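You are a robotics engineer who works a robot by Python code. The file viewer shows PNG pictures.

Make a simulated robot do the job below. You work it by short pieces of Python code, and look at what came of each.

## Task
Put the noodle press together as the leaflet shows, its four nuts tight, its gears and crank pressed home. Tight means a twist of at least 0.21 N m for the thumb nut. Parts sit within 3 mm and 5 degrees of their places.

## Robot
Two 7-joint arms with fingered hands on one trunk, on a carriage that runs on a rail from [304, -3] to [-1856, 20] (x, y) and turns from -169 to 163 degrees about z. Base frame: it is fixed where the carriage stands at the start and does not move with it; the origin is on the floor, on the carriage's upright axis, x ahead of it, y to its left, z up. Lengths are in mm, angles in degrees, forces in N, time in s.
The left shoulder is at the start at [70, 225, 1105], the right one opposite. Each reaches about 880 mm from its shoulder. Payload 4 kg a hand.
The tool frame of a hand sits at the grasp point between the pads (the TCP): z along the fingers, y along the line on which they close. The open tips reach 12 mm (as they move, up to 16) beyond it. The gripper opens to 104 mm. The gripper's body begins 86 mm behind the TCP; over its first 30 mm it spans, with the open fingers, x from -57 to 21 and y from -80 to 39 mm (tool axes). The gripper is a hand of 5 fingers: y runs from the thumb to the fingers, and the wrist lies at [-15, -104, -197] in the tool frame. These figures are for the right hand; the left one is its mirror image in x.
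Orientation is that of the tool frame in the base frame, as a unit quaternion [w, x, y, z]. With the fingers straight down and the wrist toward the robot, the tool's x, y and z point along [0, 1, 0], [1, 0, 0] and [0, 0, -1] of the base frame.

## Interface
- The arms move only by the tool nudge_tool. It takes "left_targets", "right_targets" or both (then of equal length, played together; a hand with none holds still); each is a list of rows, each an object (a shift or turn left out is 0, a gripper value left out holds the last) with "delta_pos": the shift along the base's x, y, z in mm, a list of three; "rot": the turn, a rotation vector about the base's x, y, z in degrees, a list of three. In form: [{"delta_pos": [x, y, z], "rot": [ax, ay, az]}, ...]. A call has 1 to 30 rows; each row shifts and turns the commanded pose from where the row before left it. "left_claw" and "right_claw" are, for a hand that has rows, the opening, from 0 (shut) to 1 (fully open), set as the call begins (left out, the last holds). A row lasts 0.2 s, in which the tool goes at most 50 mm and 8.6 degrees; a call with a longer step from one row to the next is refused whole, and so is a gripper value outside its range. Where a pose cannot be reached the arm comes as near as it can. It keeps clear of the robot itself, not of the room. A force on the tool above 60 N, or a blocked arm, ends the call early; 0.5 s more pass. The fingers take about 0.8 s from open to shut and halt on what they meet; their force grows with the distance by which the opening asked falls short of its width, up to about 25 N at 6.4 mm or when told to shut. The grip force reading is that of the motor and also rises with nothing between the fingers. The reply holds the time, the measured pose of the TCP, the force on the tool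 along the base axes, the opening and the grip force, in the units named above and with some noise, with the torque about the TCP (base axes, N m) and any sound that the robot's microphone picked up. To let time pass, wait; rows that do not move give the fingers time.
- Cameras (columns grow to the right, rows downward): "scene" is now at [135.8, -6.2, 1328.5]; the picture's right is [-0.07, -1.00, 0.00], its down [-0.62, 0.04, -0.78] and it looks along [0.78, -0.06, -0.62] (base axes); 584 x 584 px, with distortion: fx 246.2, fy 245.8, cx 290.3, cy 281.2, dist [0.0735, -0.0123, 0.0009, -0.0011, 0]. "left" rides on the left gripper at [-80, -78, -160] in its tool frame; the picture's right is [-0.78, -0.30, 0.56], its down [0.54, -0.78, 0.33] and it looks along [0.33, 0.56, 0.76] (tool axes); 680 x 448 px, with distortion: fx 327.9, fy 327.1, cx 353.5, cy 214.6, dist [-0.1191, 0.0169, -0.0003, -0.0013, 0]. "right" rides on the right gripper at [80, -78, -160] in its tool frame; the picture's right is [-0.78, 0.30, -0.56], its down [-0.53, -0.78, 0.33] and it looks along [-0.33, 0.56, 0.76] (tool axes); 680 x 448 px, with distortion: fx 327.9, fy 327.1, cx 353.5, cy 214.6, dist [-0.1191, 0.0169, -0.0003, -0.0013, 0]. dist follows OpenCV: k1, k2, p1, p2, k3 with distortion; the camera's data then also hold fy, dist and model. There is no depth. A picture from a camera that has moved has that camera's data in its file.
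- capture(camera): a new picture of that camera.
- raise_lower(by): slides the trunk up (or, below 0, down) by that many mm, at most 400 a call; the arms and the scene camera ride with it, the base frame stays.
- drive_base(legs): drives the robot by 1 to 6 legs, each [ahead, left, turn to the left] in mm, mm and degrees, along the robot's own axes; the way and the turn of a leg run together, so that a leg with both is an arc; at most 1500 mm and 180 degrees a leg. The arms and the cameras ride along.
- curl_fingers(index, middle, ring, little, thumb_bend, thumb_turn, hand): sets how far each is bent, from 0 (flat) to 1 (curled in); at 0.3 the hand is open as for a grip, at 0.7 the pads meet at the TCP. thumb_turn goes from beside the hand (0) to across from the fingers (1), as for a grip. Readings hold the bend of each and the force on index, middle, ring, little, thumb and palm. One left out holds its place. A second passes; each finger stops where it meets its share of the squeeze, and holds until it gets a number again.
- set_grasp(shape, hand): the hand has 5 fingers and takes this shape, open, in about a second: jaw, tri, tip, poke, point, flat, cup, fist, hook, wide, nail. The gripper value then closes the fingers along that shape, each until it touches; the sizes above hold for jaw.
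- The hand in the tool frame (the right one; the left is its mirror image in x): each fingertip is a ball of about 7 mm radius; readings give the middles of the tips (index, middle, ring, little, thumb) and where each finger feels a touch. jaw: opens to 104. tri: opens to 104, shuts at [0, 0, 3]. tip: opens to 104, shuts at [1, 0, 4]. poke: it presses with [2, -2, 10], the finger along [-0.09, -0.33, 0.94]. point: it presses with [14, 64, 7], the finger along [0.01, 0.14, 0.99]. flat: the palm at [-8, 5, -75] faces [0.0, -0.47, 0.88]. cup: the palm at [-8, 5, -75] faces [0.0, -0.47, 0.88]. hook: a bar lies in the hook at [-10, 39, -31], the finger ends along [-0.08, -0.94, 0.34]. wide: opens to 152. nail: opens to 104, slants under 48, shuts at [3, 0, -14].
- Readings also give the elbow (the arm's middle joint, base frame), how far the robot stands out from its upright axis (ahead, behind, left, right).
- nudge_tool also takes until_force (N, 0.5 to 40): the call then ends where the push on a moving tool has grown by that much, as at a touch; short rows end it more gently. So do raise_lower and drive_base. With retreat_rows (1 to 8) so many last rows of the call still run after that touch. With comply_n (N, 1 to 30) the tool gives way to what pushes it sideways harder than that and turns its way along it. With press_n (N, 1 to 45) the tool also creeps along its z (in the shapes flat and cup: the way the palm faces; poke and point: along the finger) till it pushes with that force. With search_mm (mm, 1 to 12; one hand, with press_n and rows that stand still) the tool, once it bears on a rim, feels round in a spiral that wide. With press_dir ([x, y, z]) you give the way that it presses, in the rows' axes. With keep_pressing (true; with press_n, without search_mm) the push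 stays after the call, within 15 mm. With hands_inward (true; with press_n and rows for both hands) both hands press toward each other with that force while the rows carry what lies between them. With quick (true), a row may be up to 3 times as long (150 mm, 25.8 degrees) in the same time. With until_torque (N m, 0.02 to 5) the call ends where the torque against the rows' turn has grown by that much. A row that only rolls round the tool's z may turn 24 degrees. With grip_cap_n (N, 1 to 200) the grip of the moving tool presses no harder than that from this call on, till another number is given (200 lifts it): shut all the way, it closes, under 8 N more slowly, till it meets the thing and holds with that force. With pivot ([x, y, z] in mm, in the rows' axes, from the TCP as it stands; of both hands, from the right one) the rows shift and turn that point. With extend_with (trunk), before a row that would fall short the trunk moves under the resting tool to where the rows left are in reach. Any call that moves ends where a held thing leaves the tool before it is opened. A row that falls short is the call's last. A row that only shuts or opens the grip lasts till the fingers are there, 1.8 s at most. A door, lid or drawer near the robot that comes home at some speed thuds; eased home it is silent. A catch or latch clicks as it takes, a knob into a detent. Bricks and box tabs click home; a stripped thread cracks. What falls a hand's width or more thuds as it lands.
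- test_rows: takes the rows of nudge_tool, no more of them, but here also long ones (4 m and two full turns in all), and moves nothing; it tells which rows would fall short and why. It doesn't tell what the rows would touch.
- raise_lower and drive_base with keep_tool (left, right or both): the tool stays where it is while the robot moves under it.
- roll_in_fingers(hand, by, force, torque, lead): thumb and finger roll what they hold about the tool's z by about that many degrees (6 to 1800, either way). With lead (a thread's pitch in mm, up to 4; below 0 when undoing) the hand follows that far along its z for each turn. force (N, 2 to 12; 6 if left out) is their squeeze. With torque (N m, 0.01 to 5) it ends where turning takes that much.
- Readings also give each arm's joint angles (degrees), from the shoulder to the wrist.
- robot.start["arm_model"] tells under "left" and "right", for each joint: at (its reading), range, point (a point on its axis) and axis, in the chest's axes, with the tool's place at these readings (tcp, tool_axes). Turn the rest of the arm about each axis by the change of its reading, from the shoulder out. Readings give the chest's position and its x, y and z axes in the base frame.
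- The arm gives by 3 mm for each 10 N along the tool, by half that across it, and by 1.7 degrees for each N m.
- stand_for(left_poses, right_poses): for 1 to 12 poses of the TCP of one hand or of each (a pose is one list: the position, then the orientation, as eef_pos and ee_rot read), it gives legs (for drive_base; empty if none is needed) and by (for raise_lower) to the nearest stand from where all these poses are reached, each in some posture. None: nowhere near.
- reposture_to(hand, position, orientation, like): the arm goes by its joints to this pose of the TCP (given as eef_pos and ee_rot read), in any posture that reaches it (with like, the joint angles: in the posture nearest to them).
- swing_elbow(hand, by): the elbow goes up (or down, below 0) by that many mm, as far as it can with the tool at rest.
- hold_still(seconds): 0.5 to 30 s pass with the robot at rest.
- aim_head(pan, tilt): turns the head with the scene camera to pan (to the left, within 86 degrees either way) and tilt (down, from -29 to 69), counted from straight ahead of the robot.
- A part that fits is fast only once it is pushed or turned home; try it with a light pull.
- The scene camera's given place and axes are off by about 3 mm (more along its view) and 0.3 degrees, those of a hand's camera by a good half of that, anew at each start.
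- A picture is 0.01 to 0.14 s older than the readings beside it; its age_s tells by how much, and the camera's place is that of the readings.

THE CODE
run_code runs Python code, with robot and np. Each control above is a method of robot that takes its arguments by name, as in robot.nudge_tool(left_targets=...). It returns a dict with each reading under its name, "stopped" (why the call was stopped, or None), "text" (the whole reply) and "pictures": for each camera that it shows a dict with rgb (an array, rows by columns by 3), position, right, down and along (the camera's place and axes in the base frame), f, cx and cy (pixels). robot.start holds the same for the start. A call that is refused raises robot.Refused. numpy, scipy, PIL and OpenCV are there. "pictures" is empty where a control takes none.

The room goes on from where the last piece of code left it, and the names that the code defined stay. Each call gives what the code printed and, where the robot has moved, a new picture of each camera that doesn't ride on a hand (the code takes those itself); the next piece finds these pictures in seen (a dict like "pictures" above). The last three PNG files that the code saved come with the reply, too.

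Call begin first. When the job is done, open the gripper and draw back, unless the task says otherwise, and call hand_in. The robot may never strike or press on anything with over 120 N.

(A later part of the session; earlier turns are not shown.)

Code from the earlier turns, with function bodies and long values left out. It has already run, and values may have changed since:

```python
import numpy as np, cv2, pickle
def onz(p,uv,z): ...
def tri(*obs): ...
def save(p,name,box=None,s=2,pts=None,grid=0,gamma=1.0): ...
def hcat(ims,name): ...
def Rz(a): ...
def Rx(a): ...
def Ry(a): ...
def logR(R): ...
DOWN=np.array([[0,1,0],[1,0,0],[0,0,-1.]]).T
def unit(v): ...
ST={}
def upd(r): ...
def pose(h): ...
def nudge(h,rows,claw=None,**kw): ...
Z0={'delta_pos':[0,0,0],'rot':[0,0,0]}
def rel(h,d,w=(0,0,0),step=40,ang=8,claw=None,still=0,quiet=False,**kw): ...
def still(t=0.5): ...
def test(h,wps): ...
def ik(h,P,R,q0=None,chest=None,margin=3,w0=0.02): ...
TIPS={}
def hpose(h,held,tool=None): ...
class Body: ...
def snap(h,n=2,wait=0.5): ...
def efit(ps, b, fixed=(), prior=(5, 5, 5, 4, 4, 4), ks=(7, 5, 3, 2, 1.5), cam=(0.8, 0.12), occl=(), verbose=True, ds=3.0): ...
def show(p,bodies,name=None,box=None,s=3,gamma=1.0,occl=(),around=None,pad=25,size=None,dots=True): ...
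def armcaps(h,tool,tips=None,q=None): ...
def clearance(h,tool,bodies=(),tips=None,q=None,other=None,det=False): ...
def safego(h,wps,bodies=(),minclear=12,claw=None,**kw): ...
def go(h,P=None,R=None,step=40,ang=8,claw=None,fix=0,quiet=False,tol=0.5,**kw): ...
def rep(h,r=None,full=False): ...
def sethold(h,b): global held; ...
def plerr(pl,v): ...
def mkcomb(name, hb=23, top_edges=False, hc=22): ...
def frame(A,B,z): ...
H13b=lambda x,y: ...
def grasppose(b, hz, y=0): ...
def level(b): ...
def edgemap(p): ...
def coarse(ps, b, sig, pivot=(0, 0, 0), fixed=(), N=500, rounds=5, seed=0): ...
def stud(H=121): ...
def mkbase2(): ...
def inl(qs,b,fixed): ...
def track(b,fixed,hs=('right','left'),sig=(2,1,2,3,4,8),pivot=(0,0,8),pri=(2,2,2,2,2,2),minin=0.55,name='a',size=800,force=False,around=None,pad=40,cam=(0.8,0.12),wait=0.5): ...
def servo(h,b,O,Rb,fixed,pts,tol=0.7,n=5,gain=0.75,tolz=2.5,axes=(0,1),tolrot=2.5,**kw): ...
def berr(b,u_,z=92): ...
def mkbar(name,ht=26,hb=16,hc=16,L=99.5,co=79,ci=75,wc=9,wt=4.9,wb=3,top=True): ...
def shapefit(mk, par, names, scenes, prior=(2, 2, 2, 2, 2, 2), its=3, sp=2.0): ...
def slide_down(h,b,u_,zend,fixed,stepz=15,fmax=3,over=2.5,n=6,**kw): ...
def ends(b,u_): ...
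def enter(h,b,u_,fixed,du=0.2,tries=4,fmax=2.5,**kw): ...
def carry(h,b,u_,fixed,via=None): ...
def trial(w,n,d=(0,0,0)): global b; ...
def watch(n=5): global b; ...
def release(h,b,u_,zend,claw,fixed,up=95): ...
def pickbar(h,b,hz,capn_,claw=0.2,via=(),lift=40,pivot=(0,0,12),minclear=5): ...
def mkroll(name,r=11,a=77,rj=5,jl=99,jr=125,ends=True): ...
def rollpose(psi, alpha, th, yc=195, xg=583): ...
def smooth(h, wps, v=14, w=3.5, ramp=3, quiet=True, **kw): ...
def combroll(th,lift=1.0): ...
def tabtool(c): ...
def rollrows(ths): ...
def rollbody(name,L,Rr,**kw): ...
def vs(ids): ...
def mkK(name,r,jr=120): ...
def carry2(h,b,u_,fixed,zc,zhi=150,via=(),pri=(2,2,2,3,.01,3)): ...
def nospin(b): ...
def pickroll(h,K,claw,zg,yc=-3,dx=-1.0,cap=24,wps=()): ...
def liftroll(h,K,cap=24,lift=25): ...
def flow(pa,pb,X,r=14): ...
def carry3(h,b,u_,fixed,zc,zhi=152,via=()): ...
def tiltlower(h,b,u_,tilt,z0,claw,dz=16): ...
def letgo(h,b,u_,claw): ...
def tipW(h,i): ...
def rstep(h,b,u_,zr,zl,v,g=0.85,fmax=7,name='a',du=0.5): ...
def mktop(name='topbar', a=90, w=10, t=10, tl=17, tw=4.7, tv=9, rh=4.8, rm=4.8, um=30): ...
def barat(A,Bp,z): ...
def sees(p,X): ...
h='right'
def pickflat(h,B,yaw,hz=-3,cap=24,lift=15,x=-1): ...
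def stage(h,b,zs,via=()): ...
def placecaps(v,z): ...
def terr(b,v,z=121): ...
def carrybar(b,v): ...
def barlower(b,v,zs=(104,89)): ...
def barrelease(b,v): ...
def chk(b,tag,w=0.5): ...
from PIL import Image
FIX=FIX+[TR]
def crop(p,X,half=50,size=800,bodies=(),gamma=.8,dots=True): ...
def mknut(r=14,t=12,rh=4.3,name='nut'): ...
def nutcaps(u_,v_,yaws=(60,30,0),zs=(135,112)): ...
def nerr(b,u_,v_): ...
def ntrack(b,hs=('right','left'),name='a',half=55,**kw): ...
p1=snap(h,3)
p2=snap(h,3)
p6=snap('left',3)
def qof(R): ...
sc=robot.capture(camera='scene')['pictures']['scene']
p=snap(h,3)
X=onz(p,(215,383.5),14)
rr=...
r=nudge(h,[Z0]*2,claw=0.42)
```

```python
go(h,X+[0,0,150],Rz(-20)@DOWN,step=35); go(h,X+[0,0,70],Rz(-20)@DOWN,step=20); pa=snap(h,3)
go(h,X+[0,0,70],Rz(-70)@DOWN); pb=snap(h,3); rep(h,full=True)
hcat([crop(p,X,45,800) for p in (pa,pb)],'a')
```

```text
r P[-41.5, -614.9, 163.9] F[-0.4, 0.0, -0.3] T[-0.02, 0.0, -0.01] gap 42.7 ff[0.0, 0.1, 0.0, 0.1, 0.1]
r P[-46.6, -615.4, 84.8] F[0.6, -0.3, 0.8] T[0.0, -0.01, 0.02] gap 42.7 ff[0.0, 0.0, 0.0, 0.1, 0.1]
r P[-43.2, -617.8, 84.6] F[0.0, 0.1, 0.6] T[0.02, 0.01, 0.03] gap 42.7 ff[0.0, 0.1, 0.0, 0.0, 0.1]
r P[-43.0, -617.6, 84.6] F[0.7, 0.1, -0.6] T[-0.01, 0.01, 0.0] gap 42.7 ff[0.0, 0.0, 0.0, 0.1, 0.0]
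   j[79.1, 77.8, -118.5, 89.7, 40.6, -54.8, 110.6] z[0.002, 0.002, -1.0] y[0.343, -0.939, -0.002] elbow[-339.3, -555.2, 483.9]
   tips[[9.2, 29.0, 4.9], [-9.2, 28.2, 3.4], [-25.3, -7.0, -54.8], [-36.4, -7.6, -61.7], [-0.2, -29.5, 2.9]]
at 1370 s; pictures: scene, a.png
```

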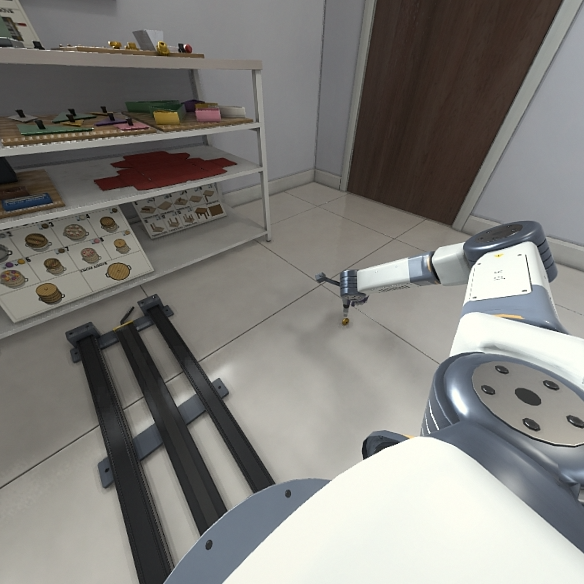

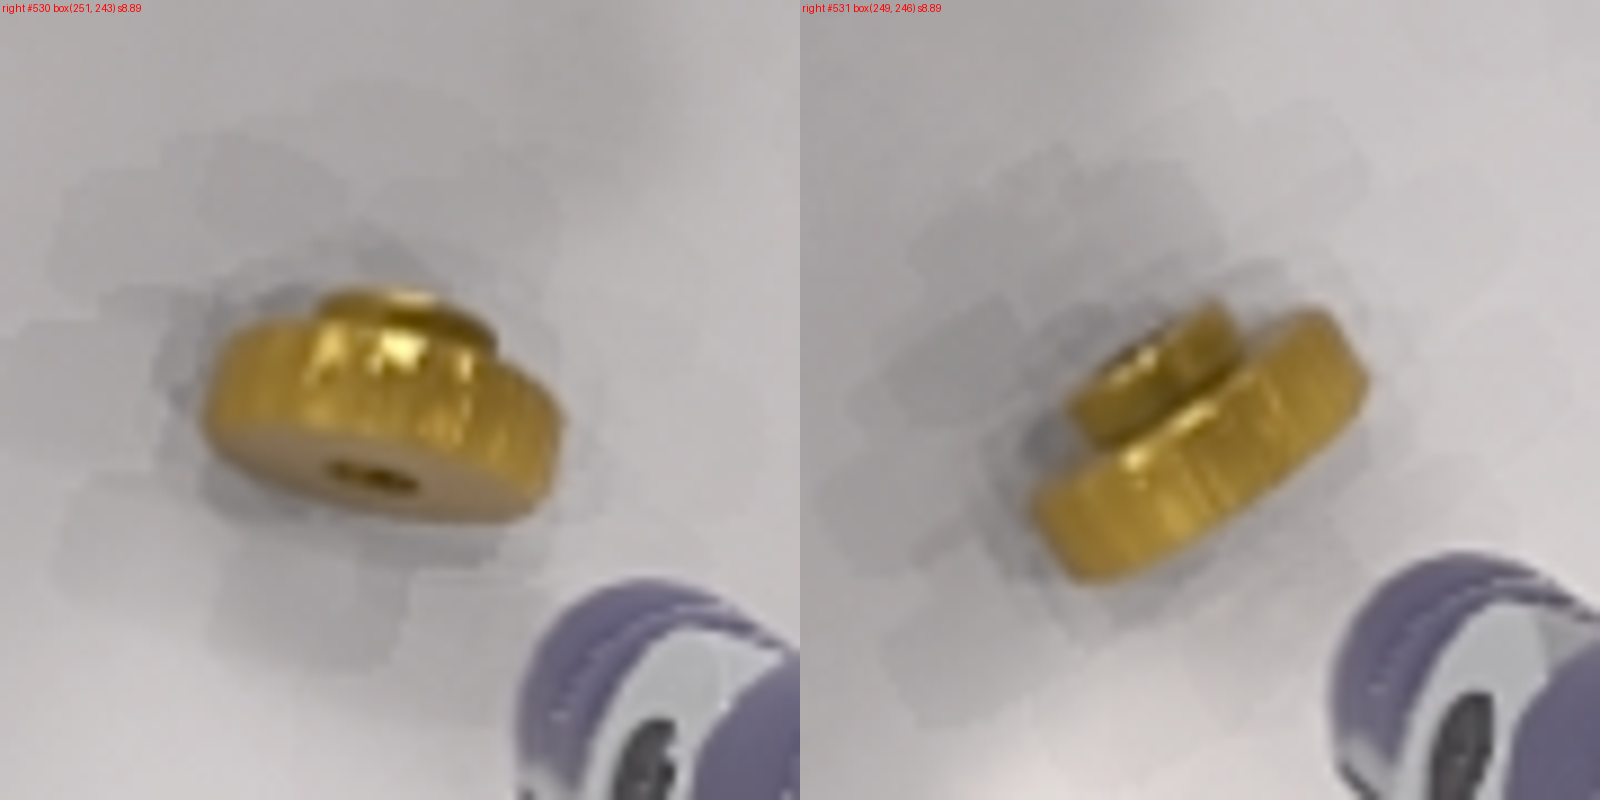

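```python
def mknut(r=14.1,t=8,rc=7.5,tc=4,rh=4.2,name='nut'):
    B=Body(name); B.cyl(2,[0,0,0],r,-t,0); B.cyl(2,[0,0,0],rc,-t-tc,-t,ends=(1,0)); B.circ(2,[0,0,0],rh); return B
NUT=mknut()
Xc,*_=np.atleast_2d(tri((pa,(251+385/8.89,243+425/8.89)),(pb,(249+400/8.89,246+445/8.89)))[0]); print(Xc)
best=None
for a in range(0,360,10):
    R=Rz(a)@Ry(90); B=NUT.at(np.array([Xc[0],Xc[1],14.1])+R[:,2]*4,R); s=inl([pa,pb],B,[])
    if best is None or s>best[0]: best=(s,a,B)
print(best[:2]); B=coarse([pa,pb],best[2],(2,2,1,4,4,4)); B,qs=efit([pa,pb],B,[],prior=(2,2,2,4,4,4),cam=(.5,.05)); print(B.O,B.R[:,2],inl(qs,B,[]))
hcat([crop(p,X,35,800,[B]) for p in qs],'a')
```

```text
[ -45.73 -614.44   14.27]
(np.float64(0.7), 170)
coarse [ 2.6  0.  -0.2  2.3 -2.8  0.2]
efit d [-0.89  0.43 -0.28 -2.51  2.28 -0.  ] sd [1.29 0.68 0.44 0.96 0.97 4.  ] inl 130/190 fixed 0/0 cam [[-0.1, -0.0, 0.0, 0.0, -0.0, 0.0], [0.1, -0.0, 0.0, 0.0, 0.0, -0.0]]
[ -49.3  -614.3    12.41] [-0.99  0.17  0.01] 0.7736842105263158
at 1370 s; pictures: a.png
```

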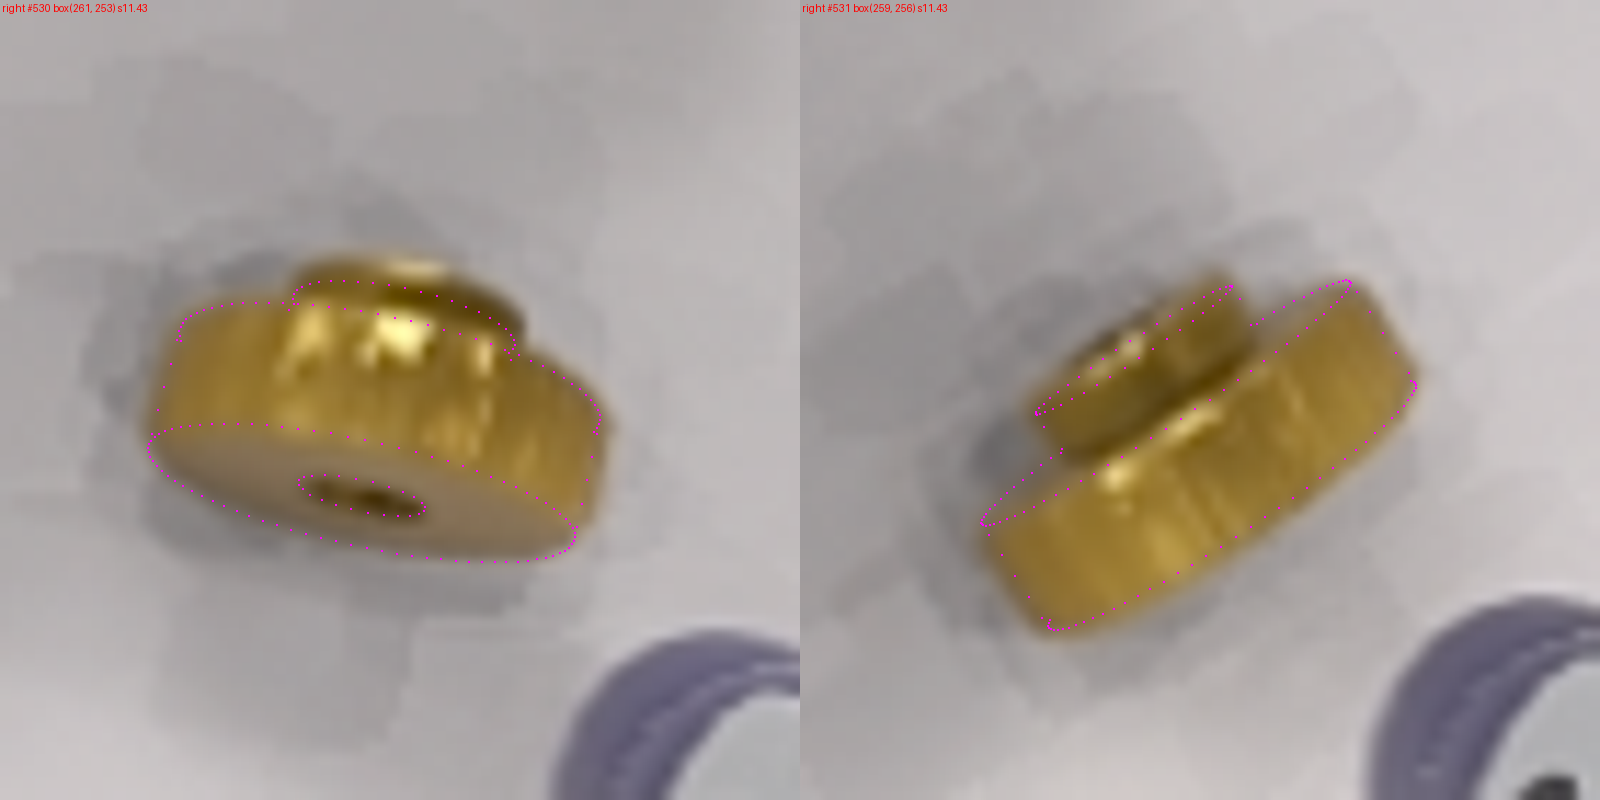

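```python
NUT=mknut(14.5,8,8,5,4.2); nz=unit(B.R[:,2]*[1,1,0]); C=np.array([B.O[0],B.O[1],0])
r=nudge(h,[Z0]*3,claw=0.6); Rg=Rz(-60)@DOWN; th=np.array(ST[h+'_fingertips'][4]); print(th)
def tp(d,z): return C+nz*d+[0,0,z]-Rg@th
go(h,tp(17,60),Rg,step=12,fix=1); go(h,tp(16,23),Rg,step=6,fix=1,until_force=4); p=snap(h,2)
go(h,tp(-2,23),Rg,step=1.5,until_force=4); still(1); p2=snap(h,2)
rel(h,[0,0,40],step=8); p3=snap(h,2)
hcat([crop(q,C+[0,0,10],70,600) for q in (p,p2,p3)],'a')
```

```text
[ -0.1 -39.5   2.8]
r P[-45.8, -645.0, 61.3] F[-0.4, 0.0, -0.4] T[0.0, -0.04, -0.02] gap 61.8 ff[0.0, 0.0, 0.0, 0.1, 0.0]
r P[-43.9, -647.0, 25.9] F[0.1, -0.6, 0.0] T[-0.01, 0.06, 0.04] gap 61.8 ff[0.0, 0.0, 0.1, 0.0, 0.1]
r P[-29.4, -647.9, 25.5] F[-0.2, 0.2, 1.1] T[0.01, 0.01, 0.04] gap 61.9 ff[0.0, 0.0, 0.0, 0.1, 0.0]
r P[-29.3, -647.4, 63.8] F[0.3, -0.5, 0.6] T[-0.01, 0.03, -0.03] gap 61.9 ff[0.1, 0.1, 0.0, 0.0, 0.0]
at 1382 s; pictures: scene, a.png
```

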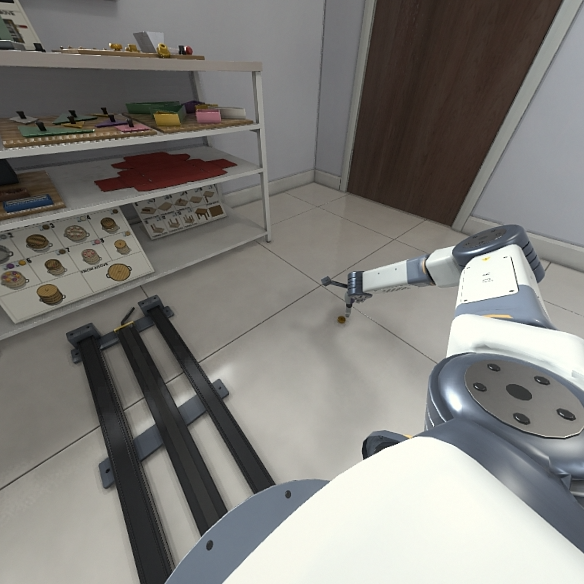

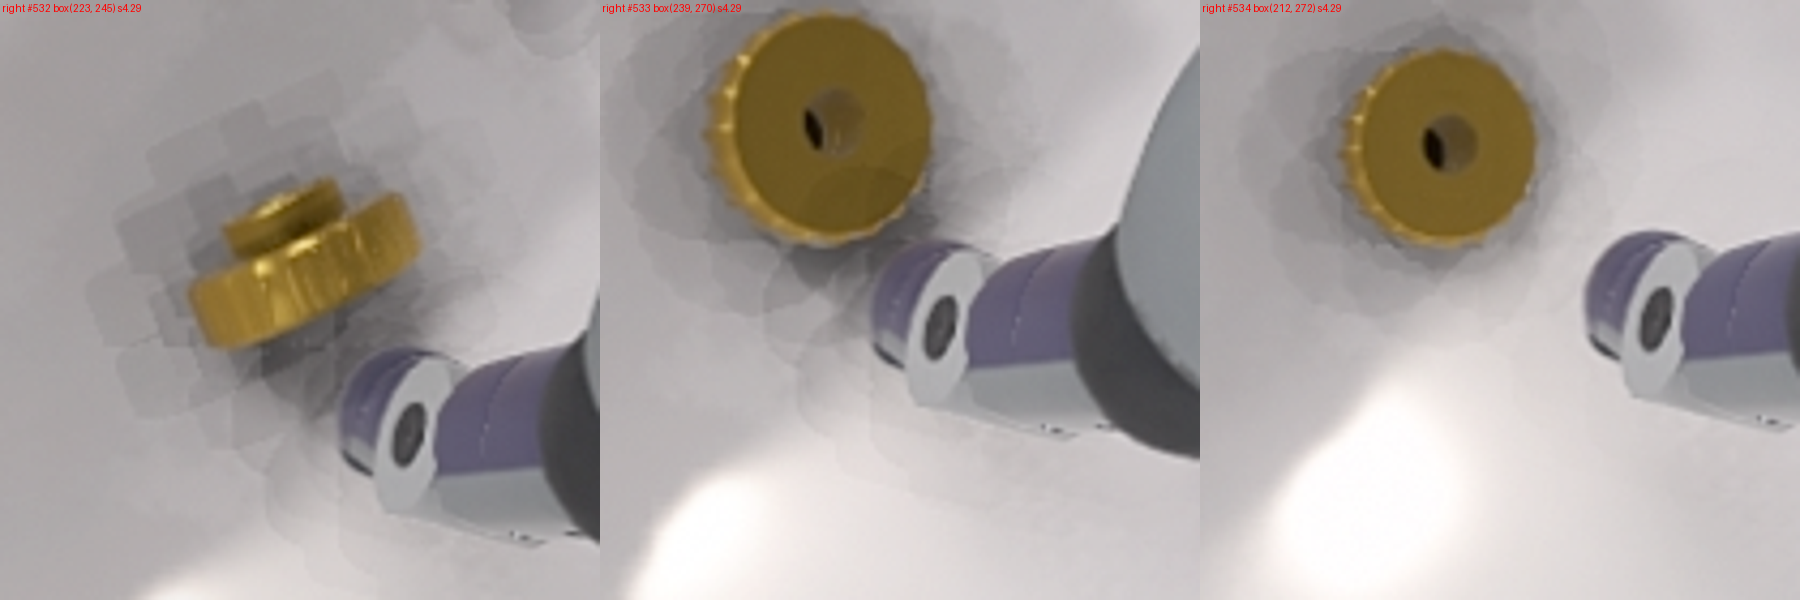

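```python
Xn=onz(p3,(212+250/4.29,272+145/4.29),12.5); N=NUT.at(Xn,np.eye(3))
N,qs=efit([p2,p3],N,[],prior=(3,3,1.5,5,5,.01),cam=(.5,.05)); print(N.O,logR(N.R))
def nutpick(h,N,Rg,cap=6,hz=-0.7,lift=10,ztop=None):
    ztop=N.O[2] if ztop is None else ztop
    N=N.at([N.O[0],N.O[1],ztop],np.eye(3))
    go(h,N.O+[0,0,30],Rg,step=12,claw=0.42,quiet=True); go(h,N.O+[0,0,12],Rg,step=4,fix=1,until_force=4,quiet=True)
    b=track(N,[],hs=(h,),name=None,pri=(2,2,.7,.3,.3,.01),pivot=(0,0,-6),sig=(1.5,1.5,1,.3,.3,.01),minin=.55); assert b.score>.5,b.score
    go(h,b.O+[0,0,3],Rg,step=3,until_force=4,quiet=True,fix=1,tol=1)
    r=rel(h,[0,0,b.O[2]+hz-pose(h)[0][2]],step=1,until_force=3,quiet=True); print('stop',r['stopped'])
    b=track(b,[],hs=(h,),name=None,pri=(2,2,.7,.3,.3,.01),pivot=(0,0,-6),sig=(1.5,1.5,1,.3,.3,.01),minin=.55); print('nut in tool',sethold(h,b)[0],'%.2f'%b.score)
    return b
Rg=Rz(-60)@DOWN
b=nutpick(h,N,Rg); crop(b.qs[0],b.O,70,800,[b]).save('a.png'); rep(h,full=True)
```

```text
efit d [ 0.15 -0.72 -1.83  3.17 -1.82  0.  ] sd [0.42 0.57 1.1  1.64 1.82 0.01] inl 149/172 fixed 0/0 cam [[0.2, -0.1, -0.0, 0.0, 0.0, -0.0], [-0.1, 0.1, -0.1, -0.0, -0.0, 0.0]]
[ -24.63 -620.48   10.67] [ 3.17 -1.82  0.  ]
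r P[-23.7, -621.6, 12.0] F[-0.3, 0.2, 0.1] T[0.02, 0.01, -0.02] gap 44.3 ff[0.0, 0.0, 0.1, 0.0, 0.4]
   STOP=stopped in row 3 (right hand) by asked force :: 
stop stopped in row 3 (right hand): the force on the tool changed by as much as was asked; the commanded pose now lies on the row's line, as far along as the tool got
nut in tool [-0.33 -1.41  1.66] 0.76
r P[-23.7, -621.6, 12.0] F[-0.5, 0.3, 0.9] T[-0.01, 0.03, -0.01] gap 44.3 ff[0.0, 0.1, 0.0, 0.0, 0.3]
   j[66.5, 68.6, -116.7, 75.2, 35.6, -39.4, 111.5] z[0.001, 0.002, -1.0] y[0.499, -0.867, -0.001] elbow[-298.7, -535.9, 452.8]
   tips[[9.3, 29.0, 3.5], [-9.0, 29.3, 5.0], [-25.3, -7.0, -54.8], [-36.9, -7.3, -60.7], [-0.4, -29.8, 3.6]]
at 1389 s; pictures: scene, a.png
```

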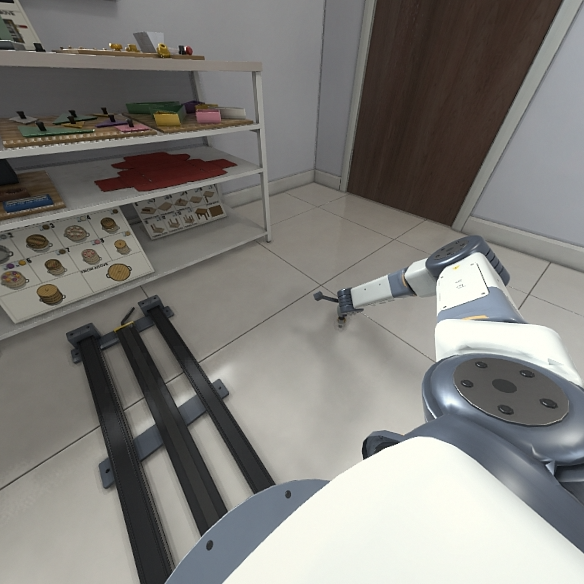

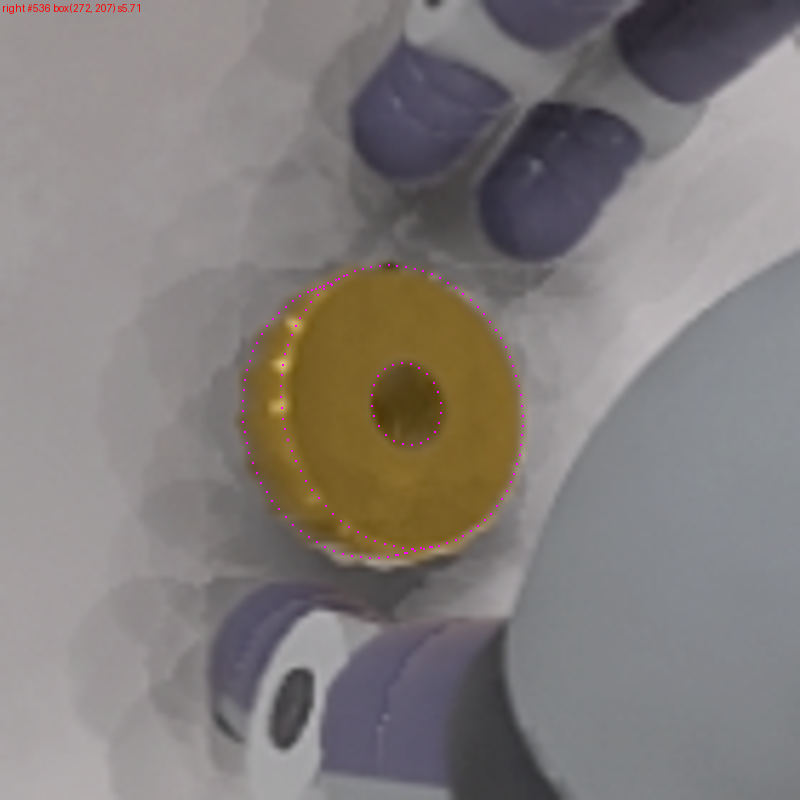

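```python
rel(h,[0,0,0.6],step=1,quiet=True)
r=nudge(h,[Z0]*8,claw=0,grip_cap_n=6); rep(h,r,full=True); print(ST[h+'_touch'])
ims=[]
def nchk(b,tag,w=.5):
    b=track(b,[],hs=(h,),name=None,wait=w,pri=(1.5,1.5,1,5,5,.01),pivot=(0,0,-4),sig=(1.5,1.5,1.5,4,4,.01),minin=.55); R=pose(h)[1]
    print(tag,'in tool',np.round(sethold(h,b)[0],1),'tilt',np.round(np.degrees((R.T@b.R[:,2])[:2]),1),'%.2f'%b.score,'gap',ST[h+'_finger_gap'],'ff',[ST[h+'_finger forces'][i] for i in (0,1,4)],'touch',[ST[h+'_touch'][i] for i in (0,1,4)])
    ims.append(show(b.qs[0],[b],box=(280,215,400,335),s=4,gamma=.8)); return b
b=nchk(b,'closed'); hd=sethold(h,b)
r=rel(h,[0,0,8],step=2,quiet=True); b=nchk(b.at(*hpose(h,hd)),'up')
b=nchk(b,'wait',8); hcat(ims,'a')
```

```text
r P[-23.1, -621.1, 11.3] F[-1.3, -0.2, 0.9] T[0.0, -0.02, -0.02] gap 22.5 ff[2.0, 2.3, 0.0, 0.0, 5.4]
   j[66.6, 68.5, -116.6, 75.2, 35.7, -39.5, 111.4] z[0.001, 0.002, -1.0] y[0.499, -0.867, -0.001] elbow[-299.4, -534.2, 451.7]
   tips[[9.4, 18.2, 3.9], [-9.0, 18.8, 3.6], [-25.2, -6.0, -62.2], [-35.4, -6.7, -68.3], [-0.3, -20.2, 2.8]]
[[6.1, 12.8, 3.3], [-4.9, 14.2, 3.7], None, None, [0.9, -15.4, 5.9]]
closed in tool [-0.3  1.3  0.6] tilt [-3.9  0.9] 0.88 gap 23.0 ff [2.3, 2.6, 5.3] touch [[5.8, 12.4, 4.1], [-5.2, 13.4, 4.2], [0.6, -16.3, 4.1]]
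up in tool [-1.3 -0.   0.8] tilt [-3.8  1.4] 0.88 gap 23.1 ff [2.5, 3.3, 5.6] touch [[5.6, 12.7, 3.7], [-5.1, 13.2, 4.2], [-0.1, -15.3, 2.7]]
wait in tool [-1.1 -0.7  0.8] tilt [-2.8  0.3] 0.91 gap 20.1 ff [3.0, 3.0, 5.8] touch [[6.7, 11.9, 3.5], [-5.1, 13.3, 3.5], [1.6, -14.8, 3.8]]
at 1401 s; pictures: scene, a.png
```

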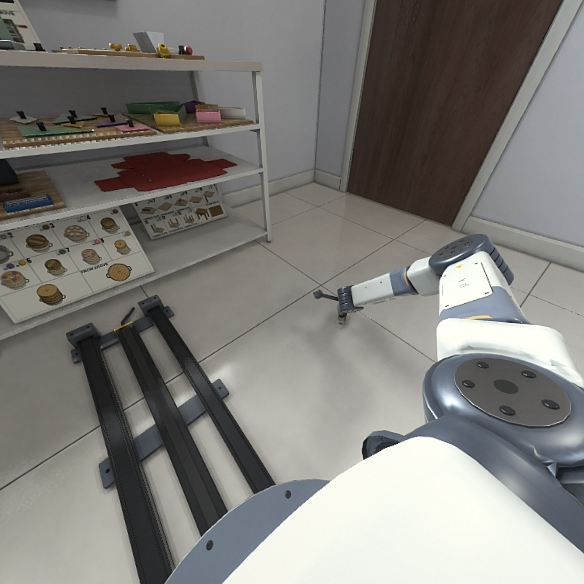

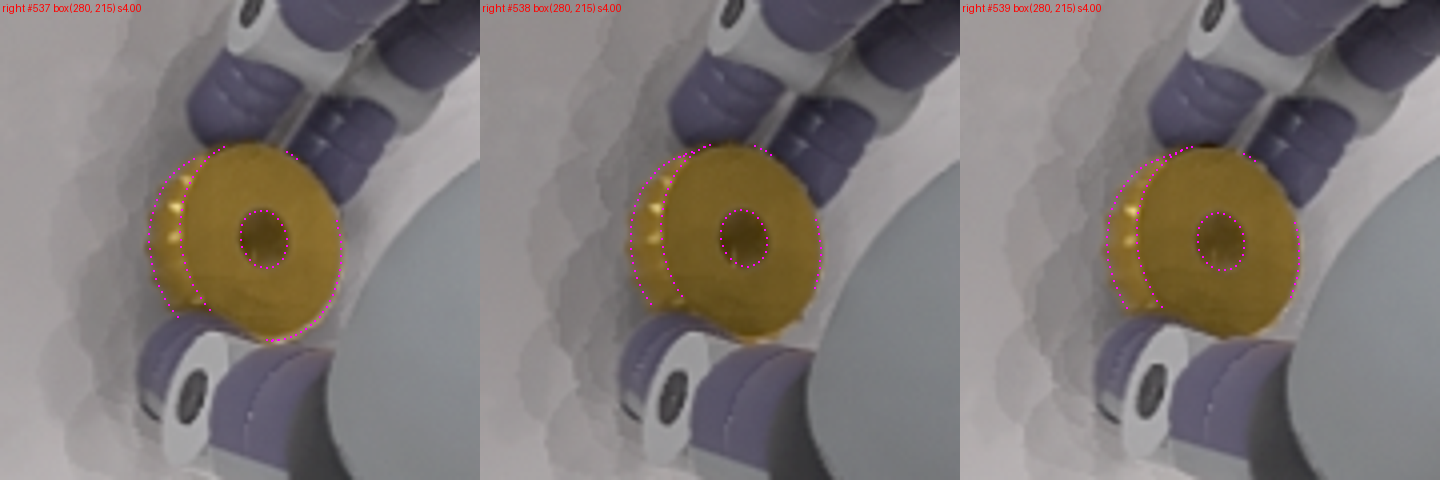

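```python
ims=[]; P,R=pose(h); hd=sethold(h,b)
for i in range(2):
    r=smooth(h,[(P+[60,60,3],Rz(-15)@R),(P+[-30,-20,3],Rz(10)@R),(P+[0,0,2],R)],v=20,w=3); print(r['stopped'])
    b=nchk(b.at(*hpose(h,hd)),'moved %d'%i)
b=nchk(b,'wait',15); hcat(ims,'a'); rep(h,full=True)
```

```text
None
moved 0 in tool [-2.1  0.4  0.3] tilt [-5.3  1.4] 0.91 gap 23.7 ff [3.3, 3.1, 6.0] touch [[6.7, 11.6, 3.4], [-4.7, 13.1, 3.9], [1.1, -15.5, 2.2]]
None
moved 1 in tool [-1.  -0.3  0.6] tilt [-5.2  1.3] 0.91 gap 23.7 ff [3.4, 3.0, 5.9] touch [[7.7, 12.2, 3.0], [-5.0, 12.6, 3.8], [0.3, -15.1, 2.8]]
wait in tool [-0.8  0.   0.7] tilt [-4.3  2.1] 0.88 gap 21.3 ff [2.3, 2.3, 4.8] touch [[6.4, 12.4, 3.3], [-6.2, 12.8, 4.0], [-0.2, -13.6, 2.8]]
r P[-20.8, -623.8, 21.9] F[-0.6, 0.5, -1.1] T[0.01, 0.01, -0.01] gap 21.3 ff[2.3, 2.3, 0.0, 0.1, 4.8]
   j[68.8, 69.9, -117.6, 76.6, 36.2, -39.7, 110.1] z[0.008, 0.002, -1.0] y[0.5, -0.866, 0.002] elbow[-302.2, -538.6, 456.0]
   tips[[8.8, 17.2, 3.8], [-10.4, 17.1, 4.5], [-25.3, -5.1, -64.4], [-36.8, -5.2, -68.7], [0.5, -19.9, 3.4]]
at 1431 s; pictures: scene, a.png
```

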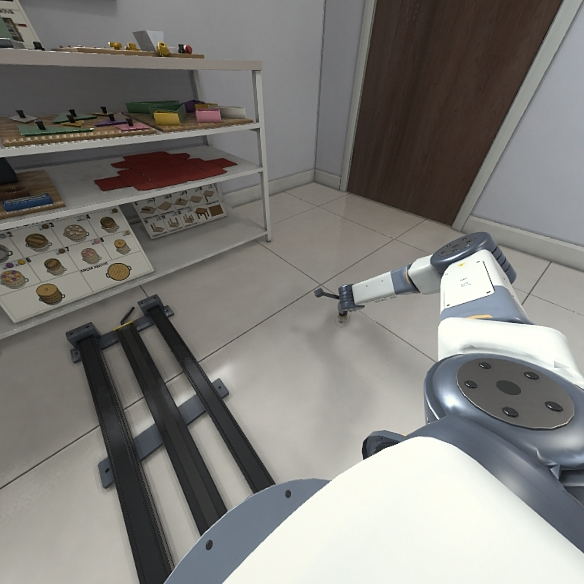

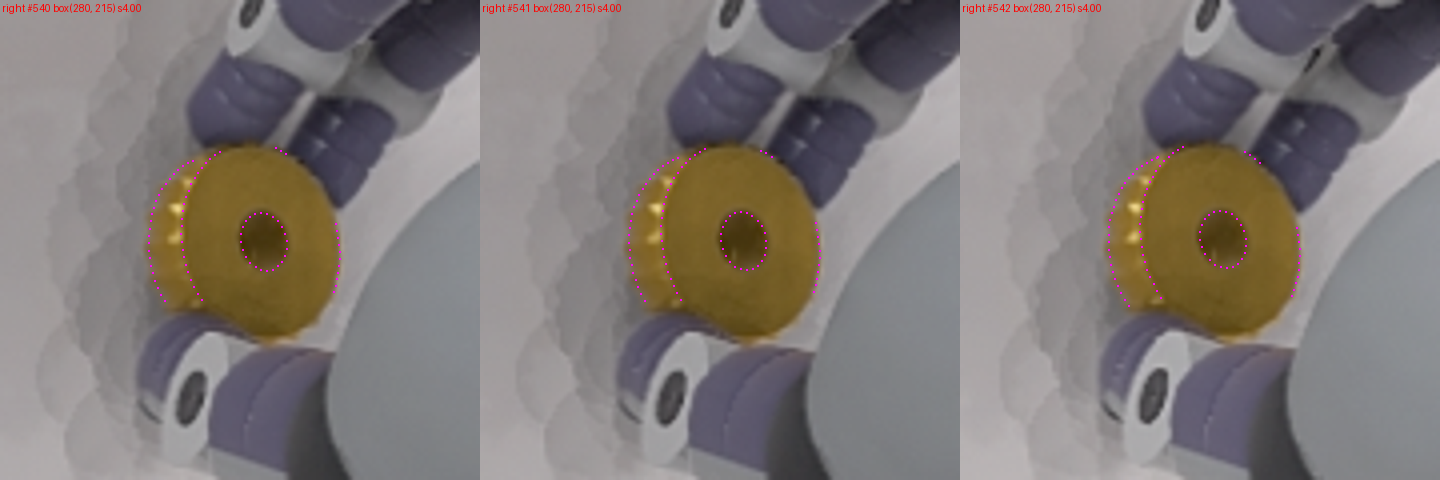

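```python
ims=[]; hd=sethold(h,b)
wps=[(np.array([-24,-520,110.]),Rz(-45)@DOWN),(np.array([-24,-350,240.]),Rz(10)@DOWN)]
q=ST[h+'_joint angles']
for T in wps: q,e=ik('right',*T,q); print(np.round(q),round(e,2))
t=test(h,wps); assert 'every row' in t,t
r=smooth(h,wps,v=16,w=3); assert not r['stopped']; b=nchk(b.at(*hpose(h,hd)),'carry pose'); assert b.score>.6
for by in (200,200,195):
    hd=sethold(h,b); rr=robot.raise_lower(by=by); upd(rr); assert not rr['stopped'],rr['stopped']
    b=nchk(b.at(*hpose(h,hd)),'raised'); assert b.score>.6
hcat(ims,'a'); rep(h,full=True); rep('left'); print(ST['chest position'],ST['robot x, y, heading'])
```

```text
[  78.   80. -114.  105.   32.  -53.   99.] 0.0
[  90.   86. -105.  125.   58.  -47.   40.] 0.02
r P[-21.5, -592.5, 47.5] F[0.1, -0.1, 0.1] T[0.01, 0.0, 0.0] gap 7.8 ff[0.1, 0.0, 0.0, 0.0, 0.0]
   STOP=stopped in row 6 (right hand): the held thing left the tool; the commanded pose is now the measured one :: 
Traceback (most recent call last):
  File "code265", line 6, in <module>
    r=smooth(h,wps,v=16,w=3); assert not r['stopped']; b=nchk(b.at(*hpose(h,hd)),'carry pose'); assert b.score>.6
                                     ^^^^^^^^^^^^^^^^
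AssertionError
at 1432 s; pictures: scene
```

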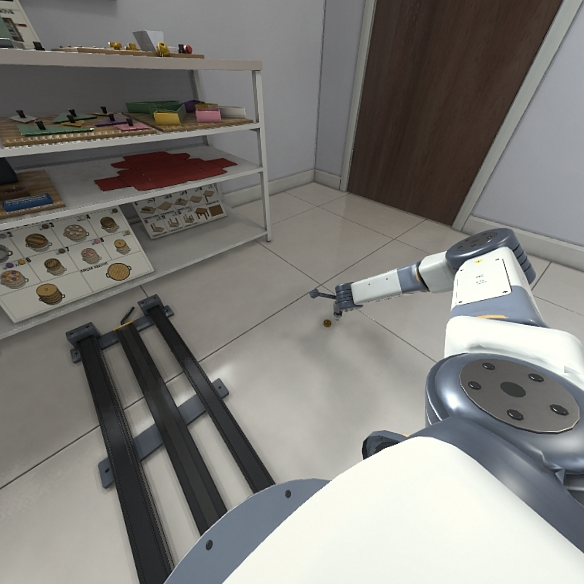

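```python
r=nudge(h,[Z0]*3,claw=0.42); print(ST.get('heard')); rel(h,[0,0,20],step=10); pa=snap(h,3); save(pa,'a',s=2)
```

```text
None
r P[-21.9, -591.3, 67.7] F[-0.5, -0.6, -0.1] T[0.0, -0.03, -0.06] gap 42.6 ff[0.1, 0.0, 0.1, 0.0, 0.0]
at 1435 s; pictures: scene, a.png
```

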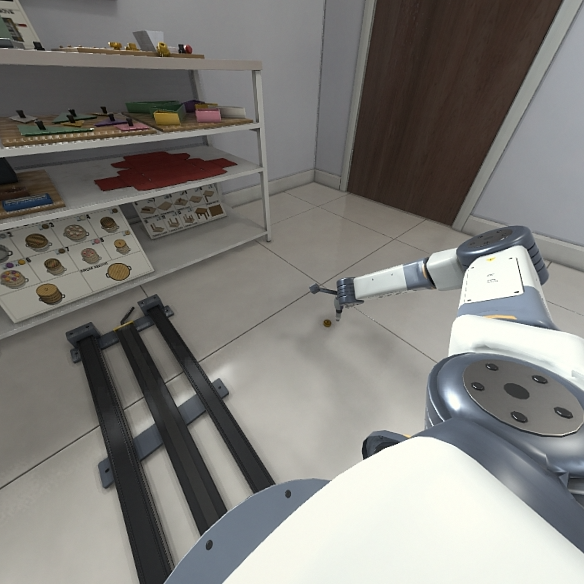

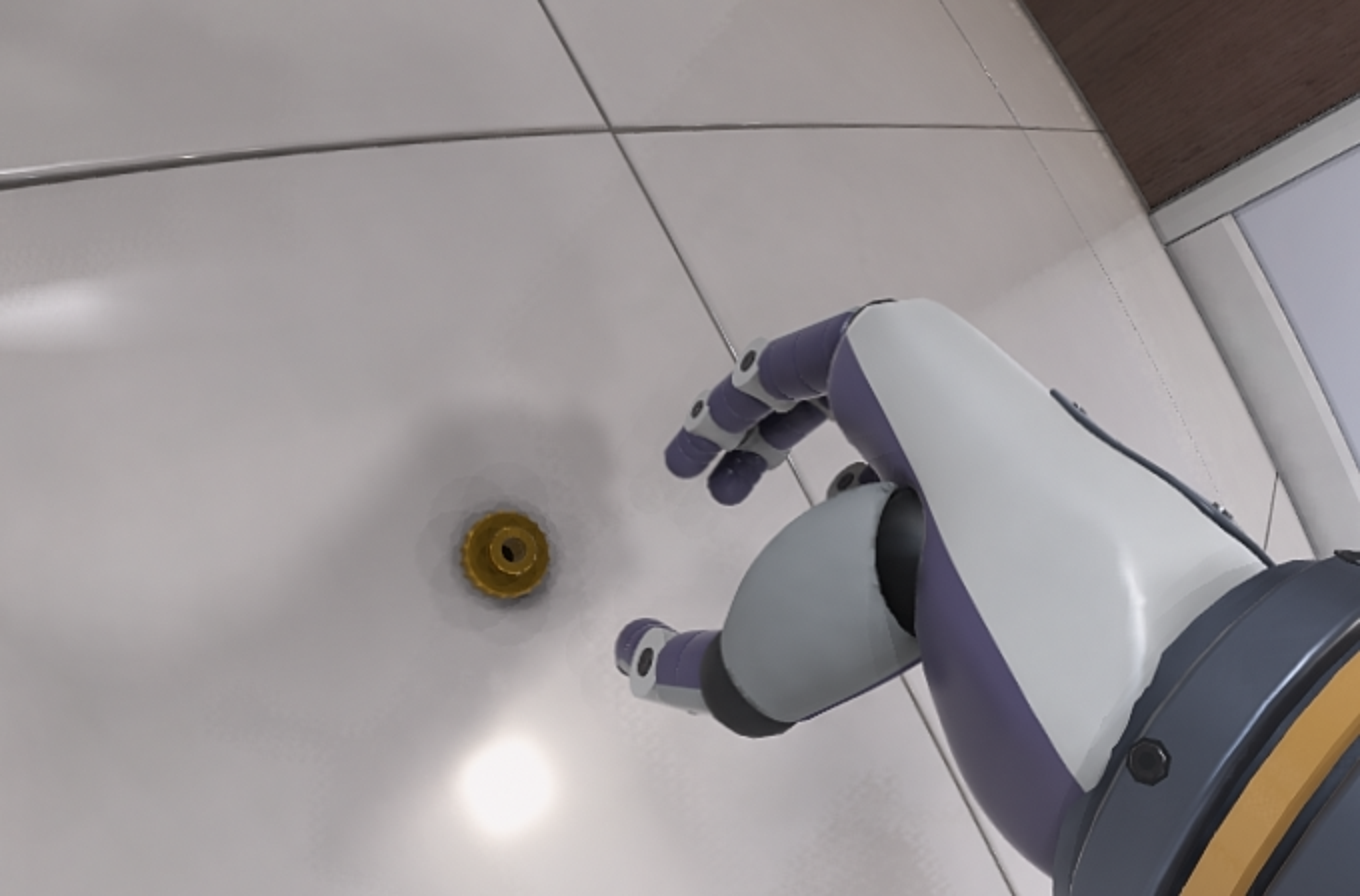

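```python
for k,v_ in TIPS.items():
    if k[0] in ('nail','tip'): print(k,np.round(np.array(v_),1)[[0,4]].tolist())
Xn=onz(pa,(256.5,274.5),11); print(Xn)
N=NUT.at(Xn-[0,0,13],Rx(180)); go(h,Xn+[0,0,60],Rz(-20)@DOWN,step=10); pb=snap(h,3)
N,qs=efit([pa,pb],N,[],prior=(3,3,2,2,2,.01),cam=(.5,.05)); print(N.O)
r=robot.set_grasp(shape='nail',hand=h); upd(r); r=nudge(h,[Z0]*4,claw=0.37); rep(h,r,full=True); pc=snap(h,3)
hcat([crop(q,N.O+[0,0,6],35,600,[N]) for q in qs]+[show(pc,[],box=(260,170,440,350),s=600/180)],'a')
```

```text
('tip', 1) [[0.1, 56.9, 3.0], [0.4, -59.4, 1.8]]
('tip', 0.6) [[0.0, 38.3, 3.6], [0.0, -38.1, 3.2]]
('tip', 0.45) [[0.2, 30.0, 4.5], [-0.4, -31.4, 2.9]]
('tip', 0.35) [[0.8, 24.3, 4.2], [0.4, -25.2, 2.3]]
('tip', 0.25) [[0.5, 19.3, 3.2], [0.1, -20.8, 2.9]]
('tip', 0.15) [[0.4, 13.7, 4.4], [0.0, -15.1, 3.2]]
('tip', 0.05) [[0.6, 10.1, 3.6], [0.7, -9.8, 2.8]]
('tip', 0) [[2.0, 2.3, 4.1], [-3.1, -5.8, 2.9]]
('nail', 1) [[1.0, 58.3, 1.9], [-0.3, -60.3, 2.4]]
('nail', 0.6) [[0.2, 35.3, -2.9], [-1.1, -36.3, -3.8]]
('nail', 0.45) [[1.0, 29.2, -14.0], [0.6, -30.7, -16.1]]
('nail', 0.35) [[1.9, 24.6, -13.6], [1.2, -25.7, -14.8]]
('nail', 0.25) [[1.9, 20.2, -14.0], [2.2, -20.8, -14.0]]
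('nail', 0.15) [[3.4, 14.8, -13.0], [3.2, -15.0, -15.1]]
('nail', 0.05) [[3.0, 10.1, -13.2], [3.2, -10.8, -14.4]]
('nail', 0) [[3.7, 4.3, -15.2], [1.8, -5.5, -15.8]]
[   1.23 -568.     11.  ]
r P[2.0, -566.3, 72.8] F[-0.1, 0.2, 0.5] T[-0.01, 0.01, 0.0] gap 42.6 ff[0.0, 0.0, 0.1, 0.1, 0.0]
efit d [ 0.3   0.88  1.53  0.72  0.08 -0.  ] sd [0.46 0.68 1.33 1.38 1.35 0.01] inl 168/199 fixed 0/0 cam [[0.1, -0.1, -0.0, 0.0, 0.0, 0.0], [-0.1, 0.0, -0.1, -0.0, -0.0, 0.0]]
[   1.53 -568.88   -3.53]
r P[1.9, -566.4, 72.8] F[-1.7, 0.7, -0.5] T[0.0, 0.02, -0.01] gap 37.3 ff[0.0, 0.1, 0.0, 0.0, 0.0]
   j[76.1, 78.0, -117.8, 85.9, 41.6, -21.3, 68.0] z[-0.002, -0.001, -1.0] y[0.94, -0.341, -0.001] elbow[-339.8, -553.6, 478.3]
   tips[[1.8, 26.2, -13.8], [-8.9, -4.1, -47.3], [-24.8, -6.9, -54.7], [-35.9, -8.0, -61.2], [1.7, -27.5, -15.7]]
at 1441 s; pictures: scene, a.png
```

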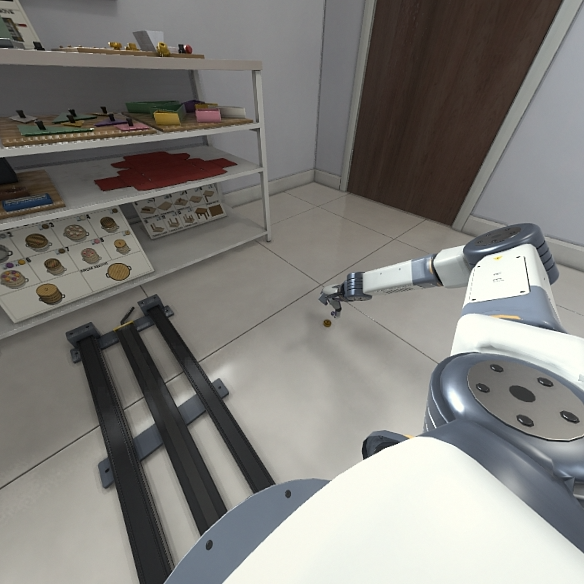

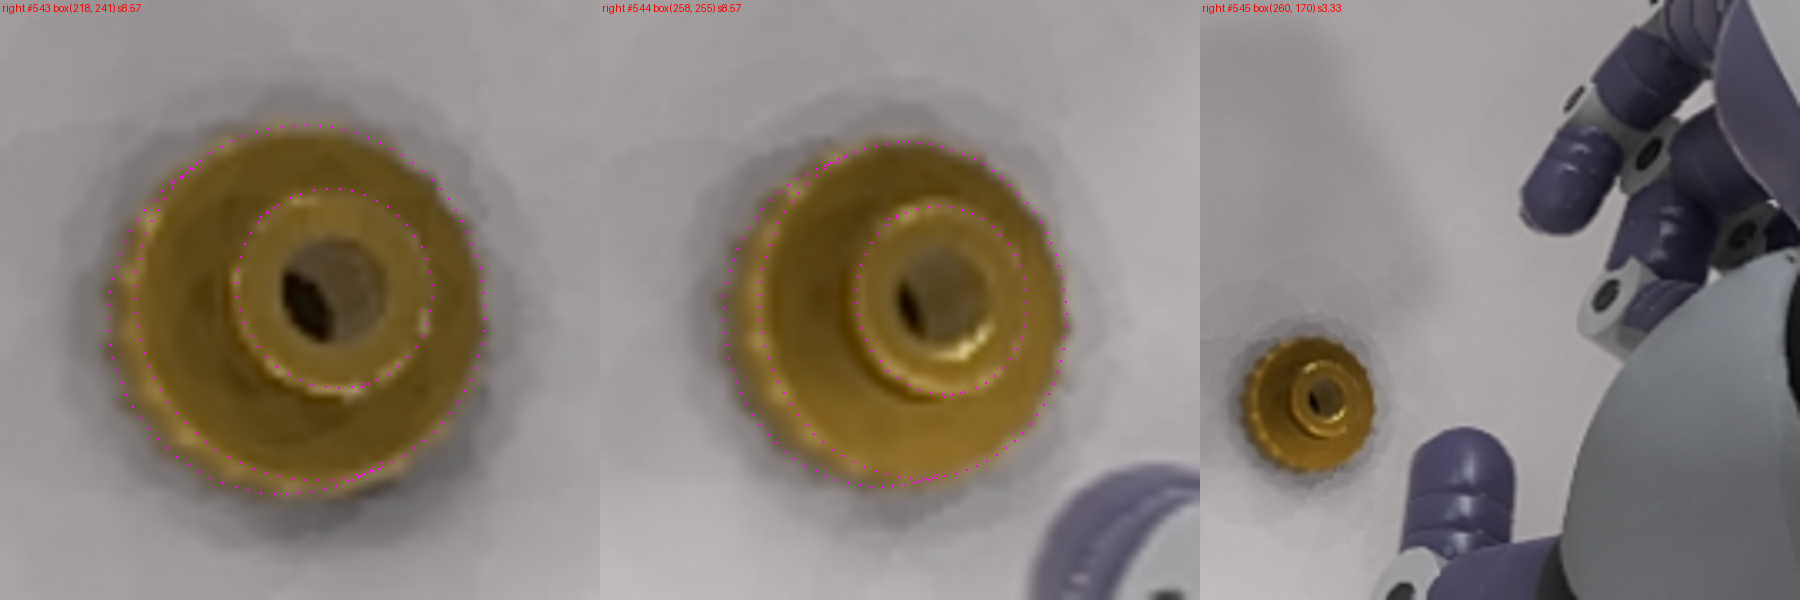

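```python
r=robot.set_grasp(shape='tip',hand=h); upd(r); r=nudge(h,[Z0]*4,claw=0.40); rep(h,r,full=True)
BC=np.array([0,0,3.5])
def lowz(T,q=None):
    return min(min(c[0][2],c[1][2])-c[2] for c in armcaps(h,T,q=q) if min(np.linalg.norm(np.array(c[0])-T[0]),np.linalg.norm(np.array(c[1])-T[0]))>25)
for psi in (-110,-90,-70,-50,-20,10):
    q=ST[h+'_joint angles']; out=[]
    for al,z in ((0,60),(-48,7),(-20,12),(10,16),(40,15)):
        R=Rz(psi)@DOWN@Ry(al); T=(np.array([1.5,-569,z])-R@BC,R); q,e=ik(h,*T,q); out.append((al,np.round(q[3:]).tolist(),round(e,1),round(lowz(T,q))))
    print(psi,out)
```

```text
r P[1.9, -566.4, 72.8] F[-0.7, -0.3, 0.2] T[-0.03, 0.01, -0.01] gap 43.0 ff[0.0, 0.0, 0.0, 0.0, 0.0]
   j[76.1, 78.0, -117.8, 85.9, 41.6, -21.3, 68.0] z[-0.002, -0.001, -1.0] y[0.94, -0.341, -0.001] elbow[-339.8, -553.6, 478.3]
   tips[[0.0, 28.3, 4.6], [-8.9, -4.1, -47.3], [-24.8, -6.9, -54.7], [-36.5, -8.1, -61.1], [-0.5, -28.2, 3.2]]
-110 [(0, [72.0, 62.0, -78.0, 136.0], 0.0, 50), (-48, [7.0, 77.0, -89.0, 79.0], 50.8, -2), (-20, [5.0, 79.0, -82.0, 91.0], 9.8, 2), (10, [5.0, 75.0, -74.0, 111.0], 73.2, 6), (40, [5.0, -19.0, -68.0, 169.0], 115.8, 6)]
-90 [(0, [80.0, 51.0, -70.0, 127.0], 0.0, 50), (-48, [7.0, 67.0, -84.0, 70.0], 25.5, -2), (-20, [5.0, 70.0, -76.0, 79.0], 32.4, 2), (10, [5.0, 73.0, -66.0, 88.0], 94.8, 6), (40, [5.0, 143.0, -42.0, -88.0], 135.5, 6)]
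-70 [(0, [86.0, 41.0, -59.0, 115.0], 0.0, 50), (-48, [23.0, 56.0, -82.0, 69.0], 0.1, -2), (-20, [66.0, 47.0, -72.0, 97.0], 0.0, 2), (10, [83.0, 28.0, -49.0, 126.0], 0.0, 6), (40, [83.0, -18.0, -30.0, 169.0], 0.1, 6)]
-50 [(0, [88.0, 34.0, -45.0, 101.0], 0.0, 50), (-48, [54.0, 45.0, -78.0, 78.0], 0.0, -2), (-20, [76.0, 38.0, -60.0, 93.0], 0.0, 2), (10, [82.0, 23.0, -31.0, 116.0], 0.0, 6), (40, [72.0, 14.0, -1.0, 113.0], 0.1, 6)]
-20 [(0, [85.0, 40.0, -20.0, 70.0], 0.0, 50), (-48, [77.0, 19.0, -68.0, 80.0], 0.0, -2), (-20, [83.0, 20.0, -40.0, 84.0], 0.0, 2), (10, [73.0, 28.0, -1.0, 91.0], 0.0, 6), (40, [44.0, 39.0, 43.0, 105.0], 0.0, 6)]
10 [(0, [73.0, -3.0, 13.0, 98.0], 0.1, 50), (-48, [85.0, -12.0, -53.0, 90.0], 0.0, -2), (-20, [80.0, -14.0, -15.0, 97.0], 0.0, 2), (10, [55.0, 4.0, 30.0, 95.0], 0.0, 6), (40, [7.0, 18.0, 74.0, 109.0], 23.9, 6)]
at 1444 s; pictures: scene
```

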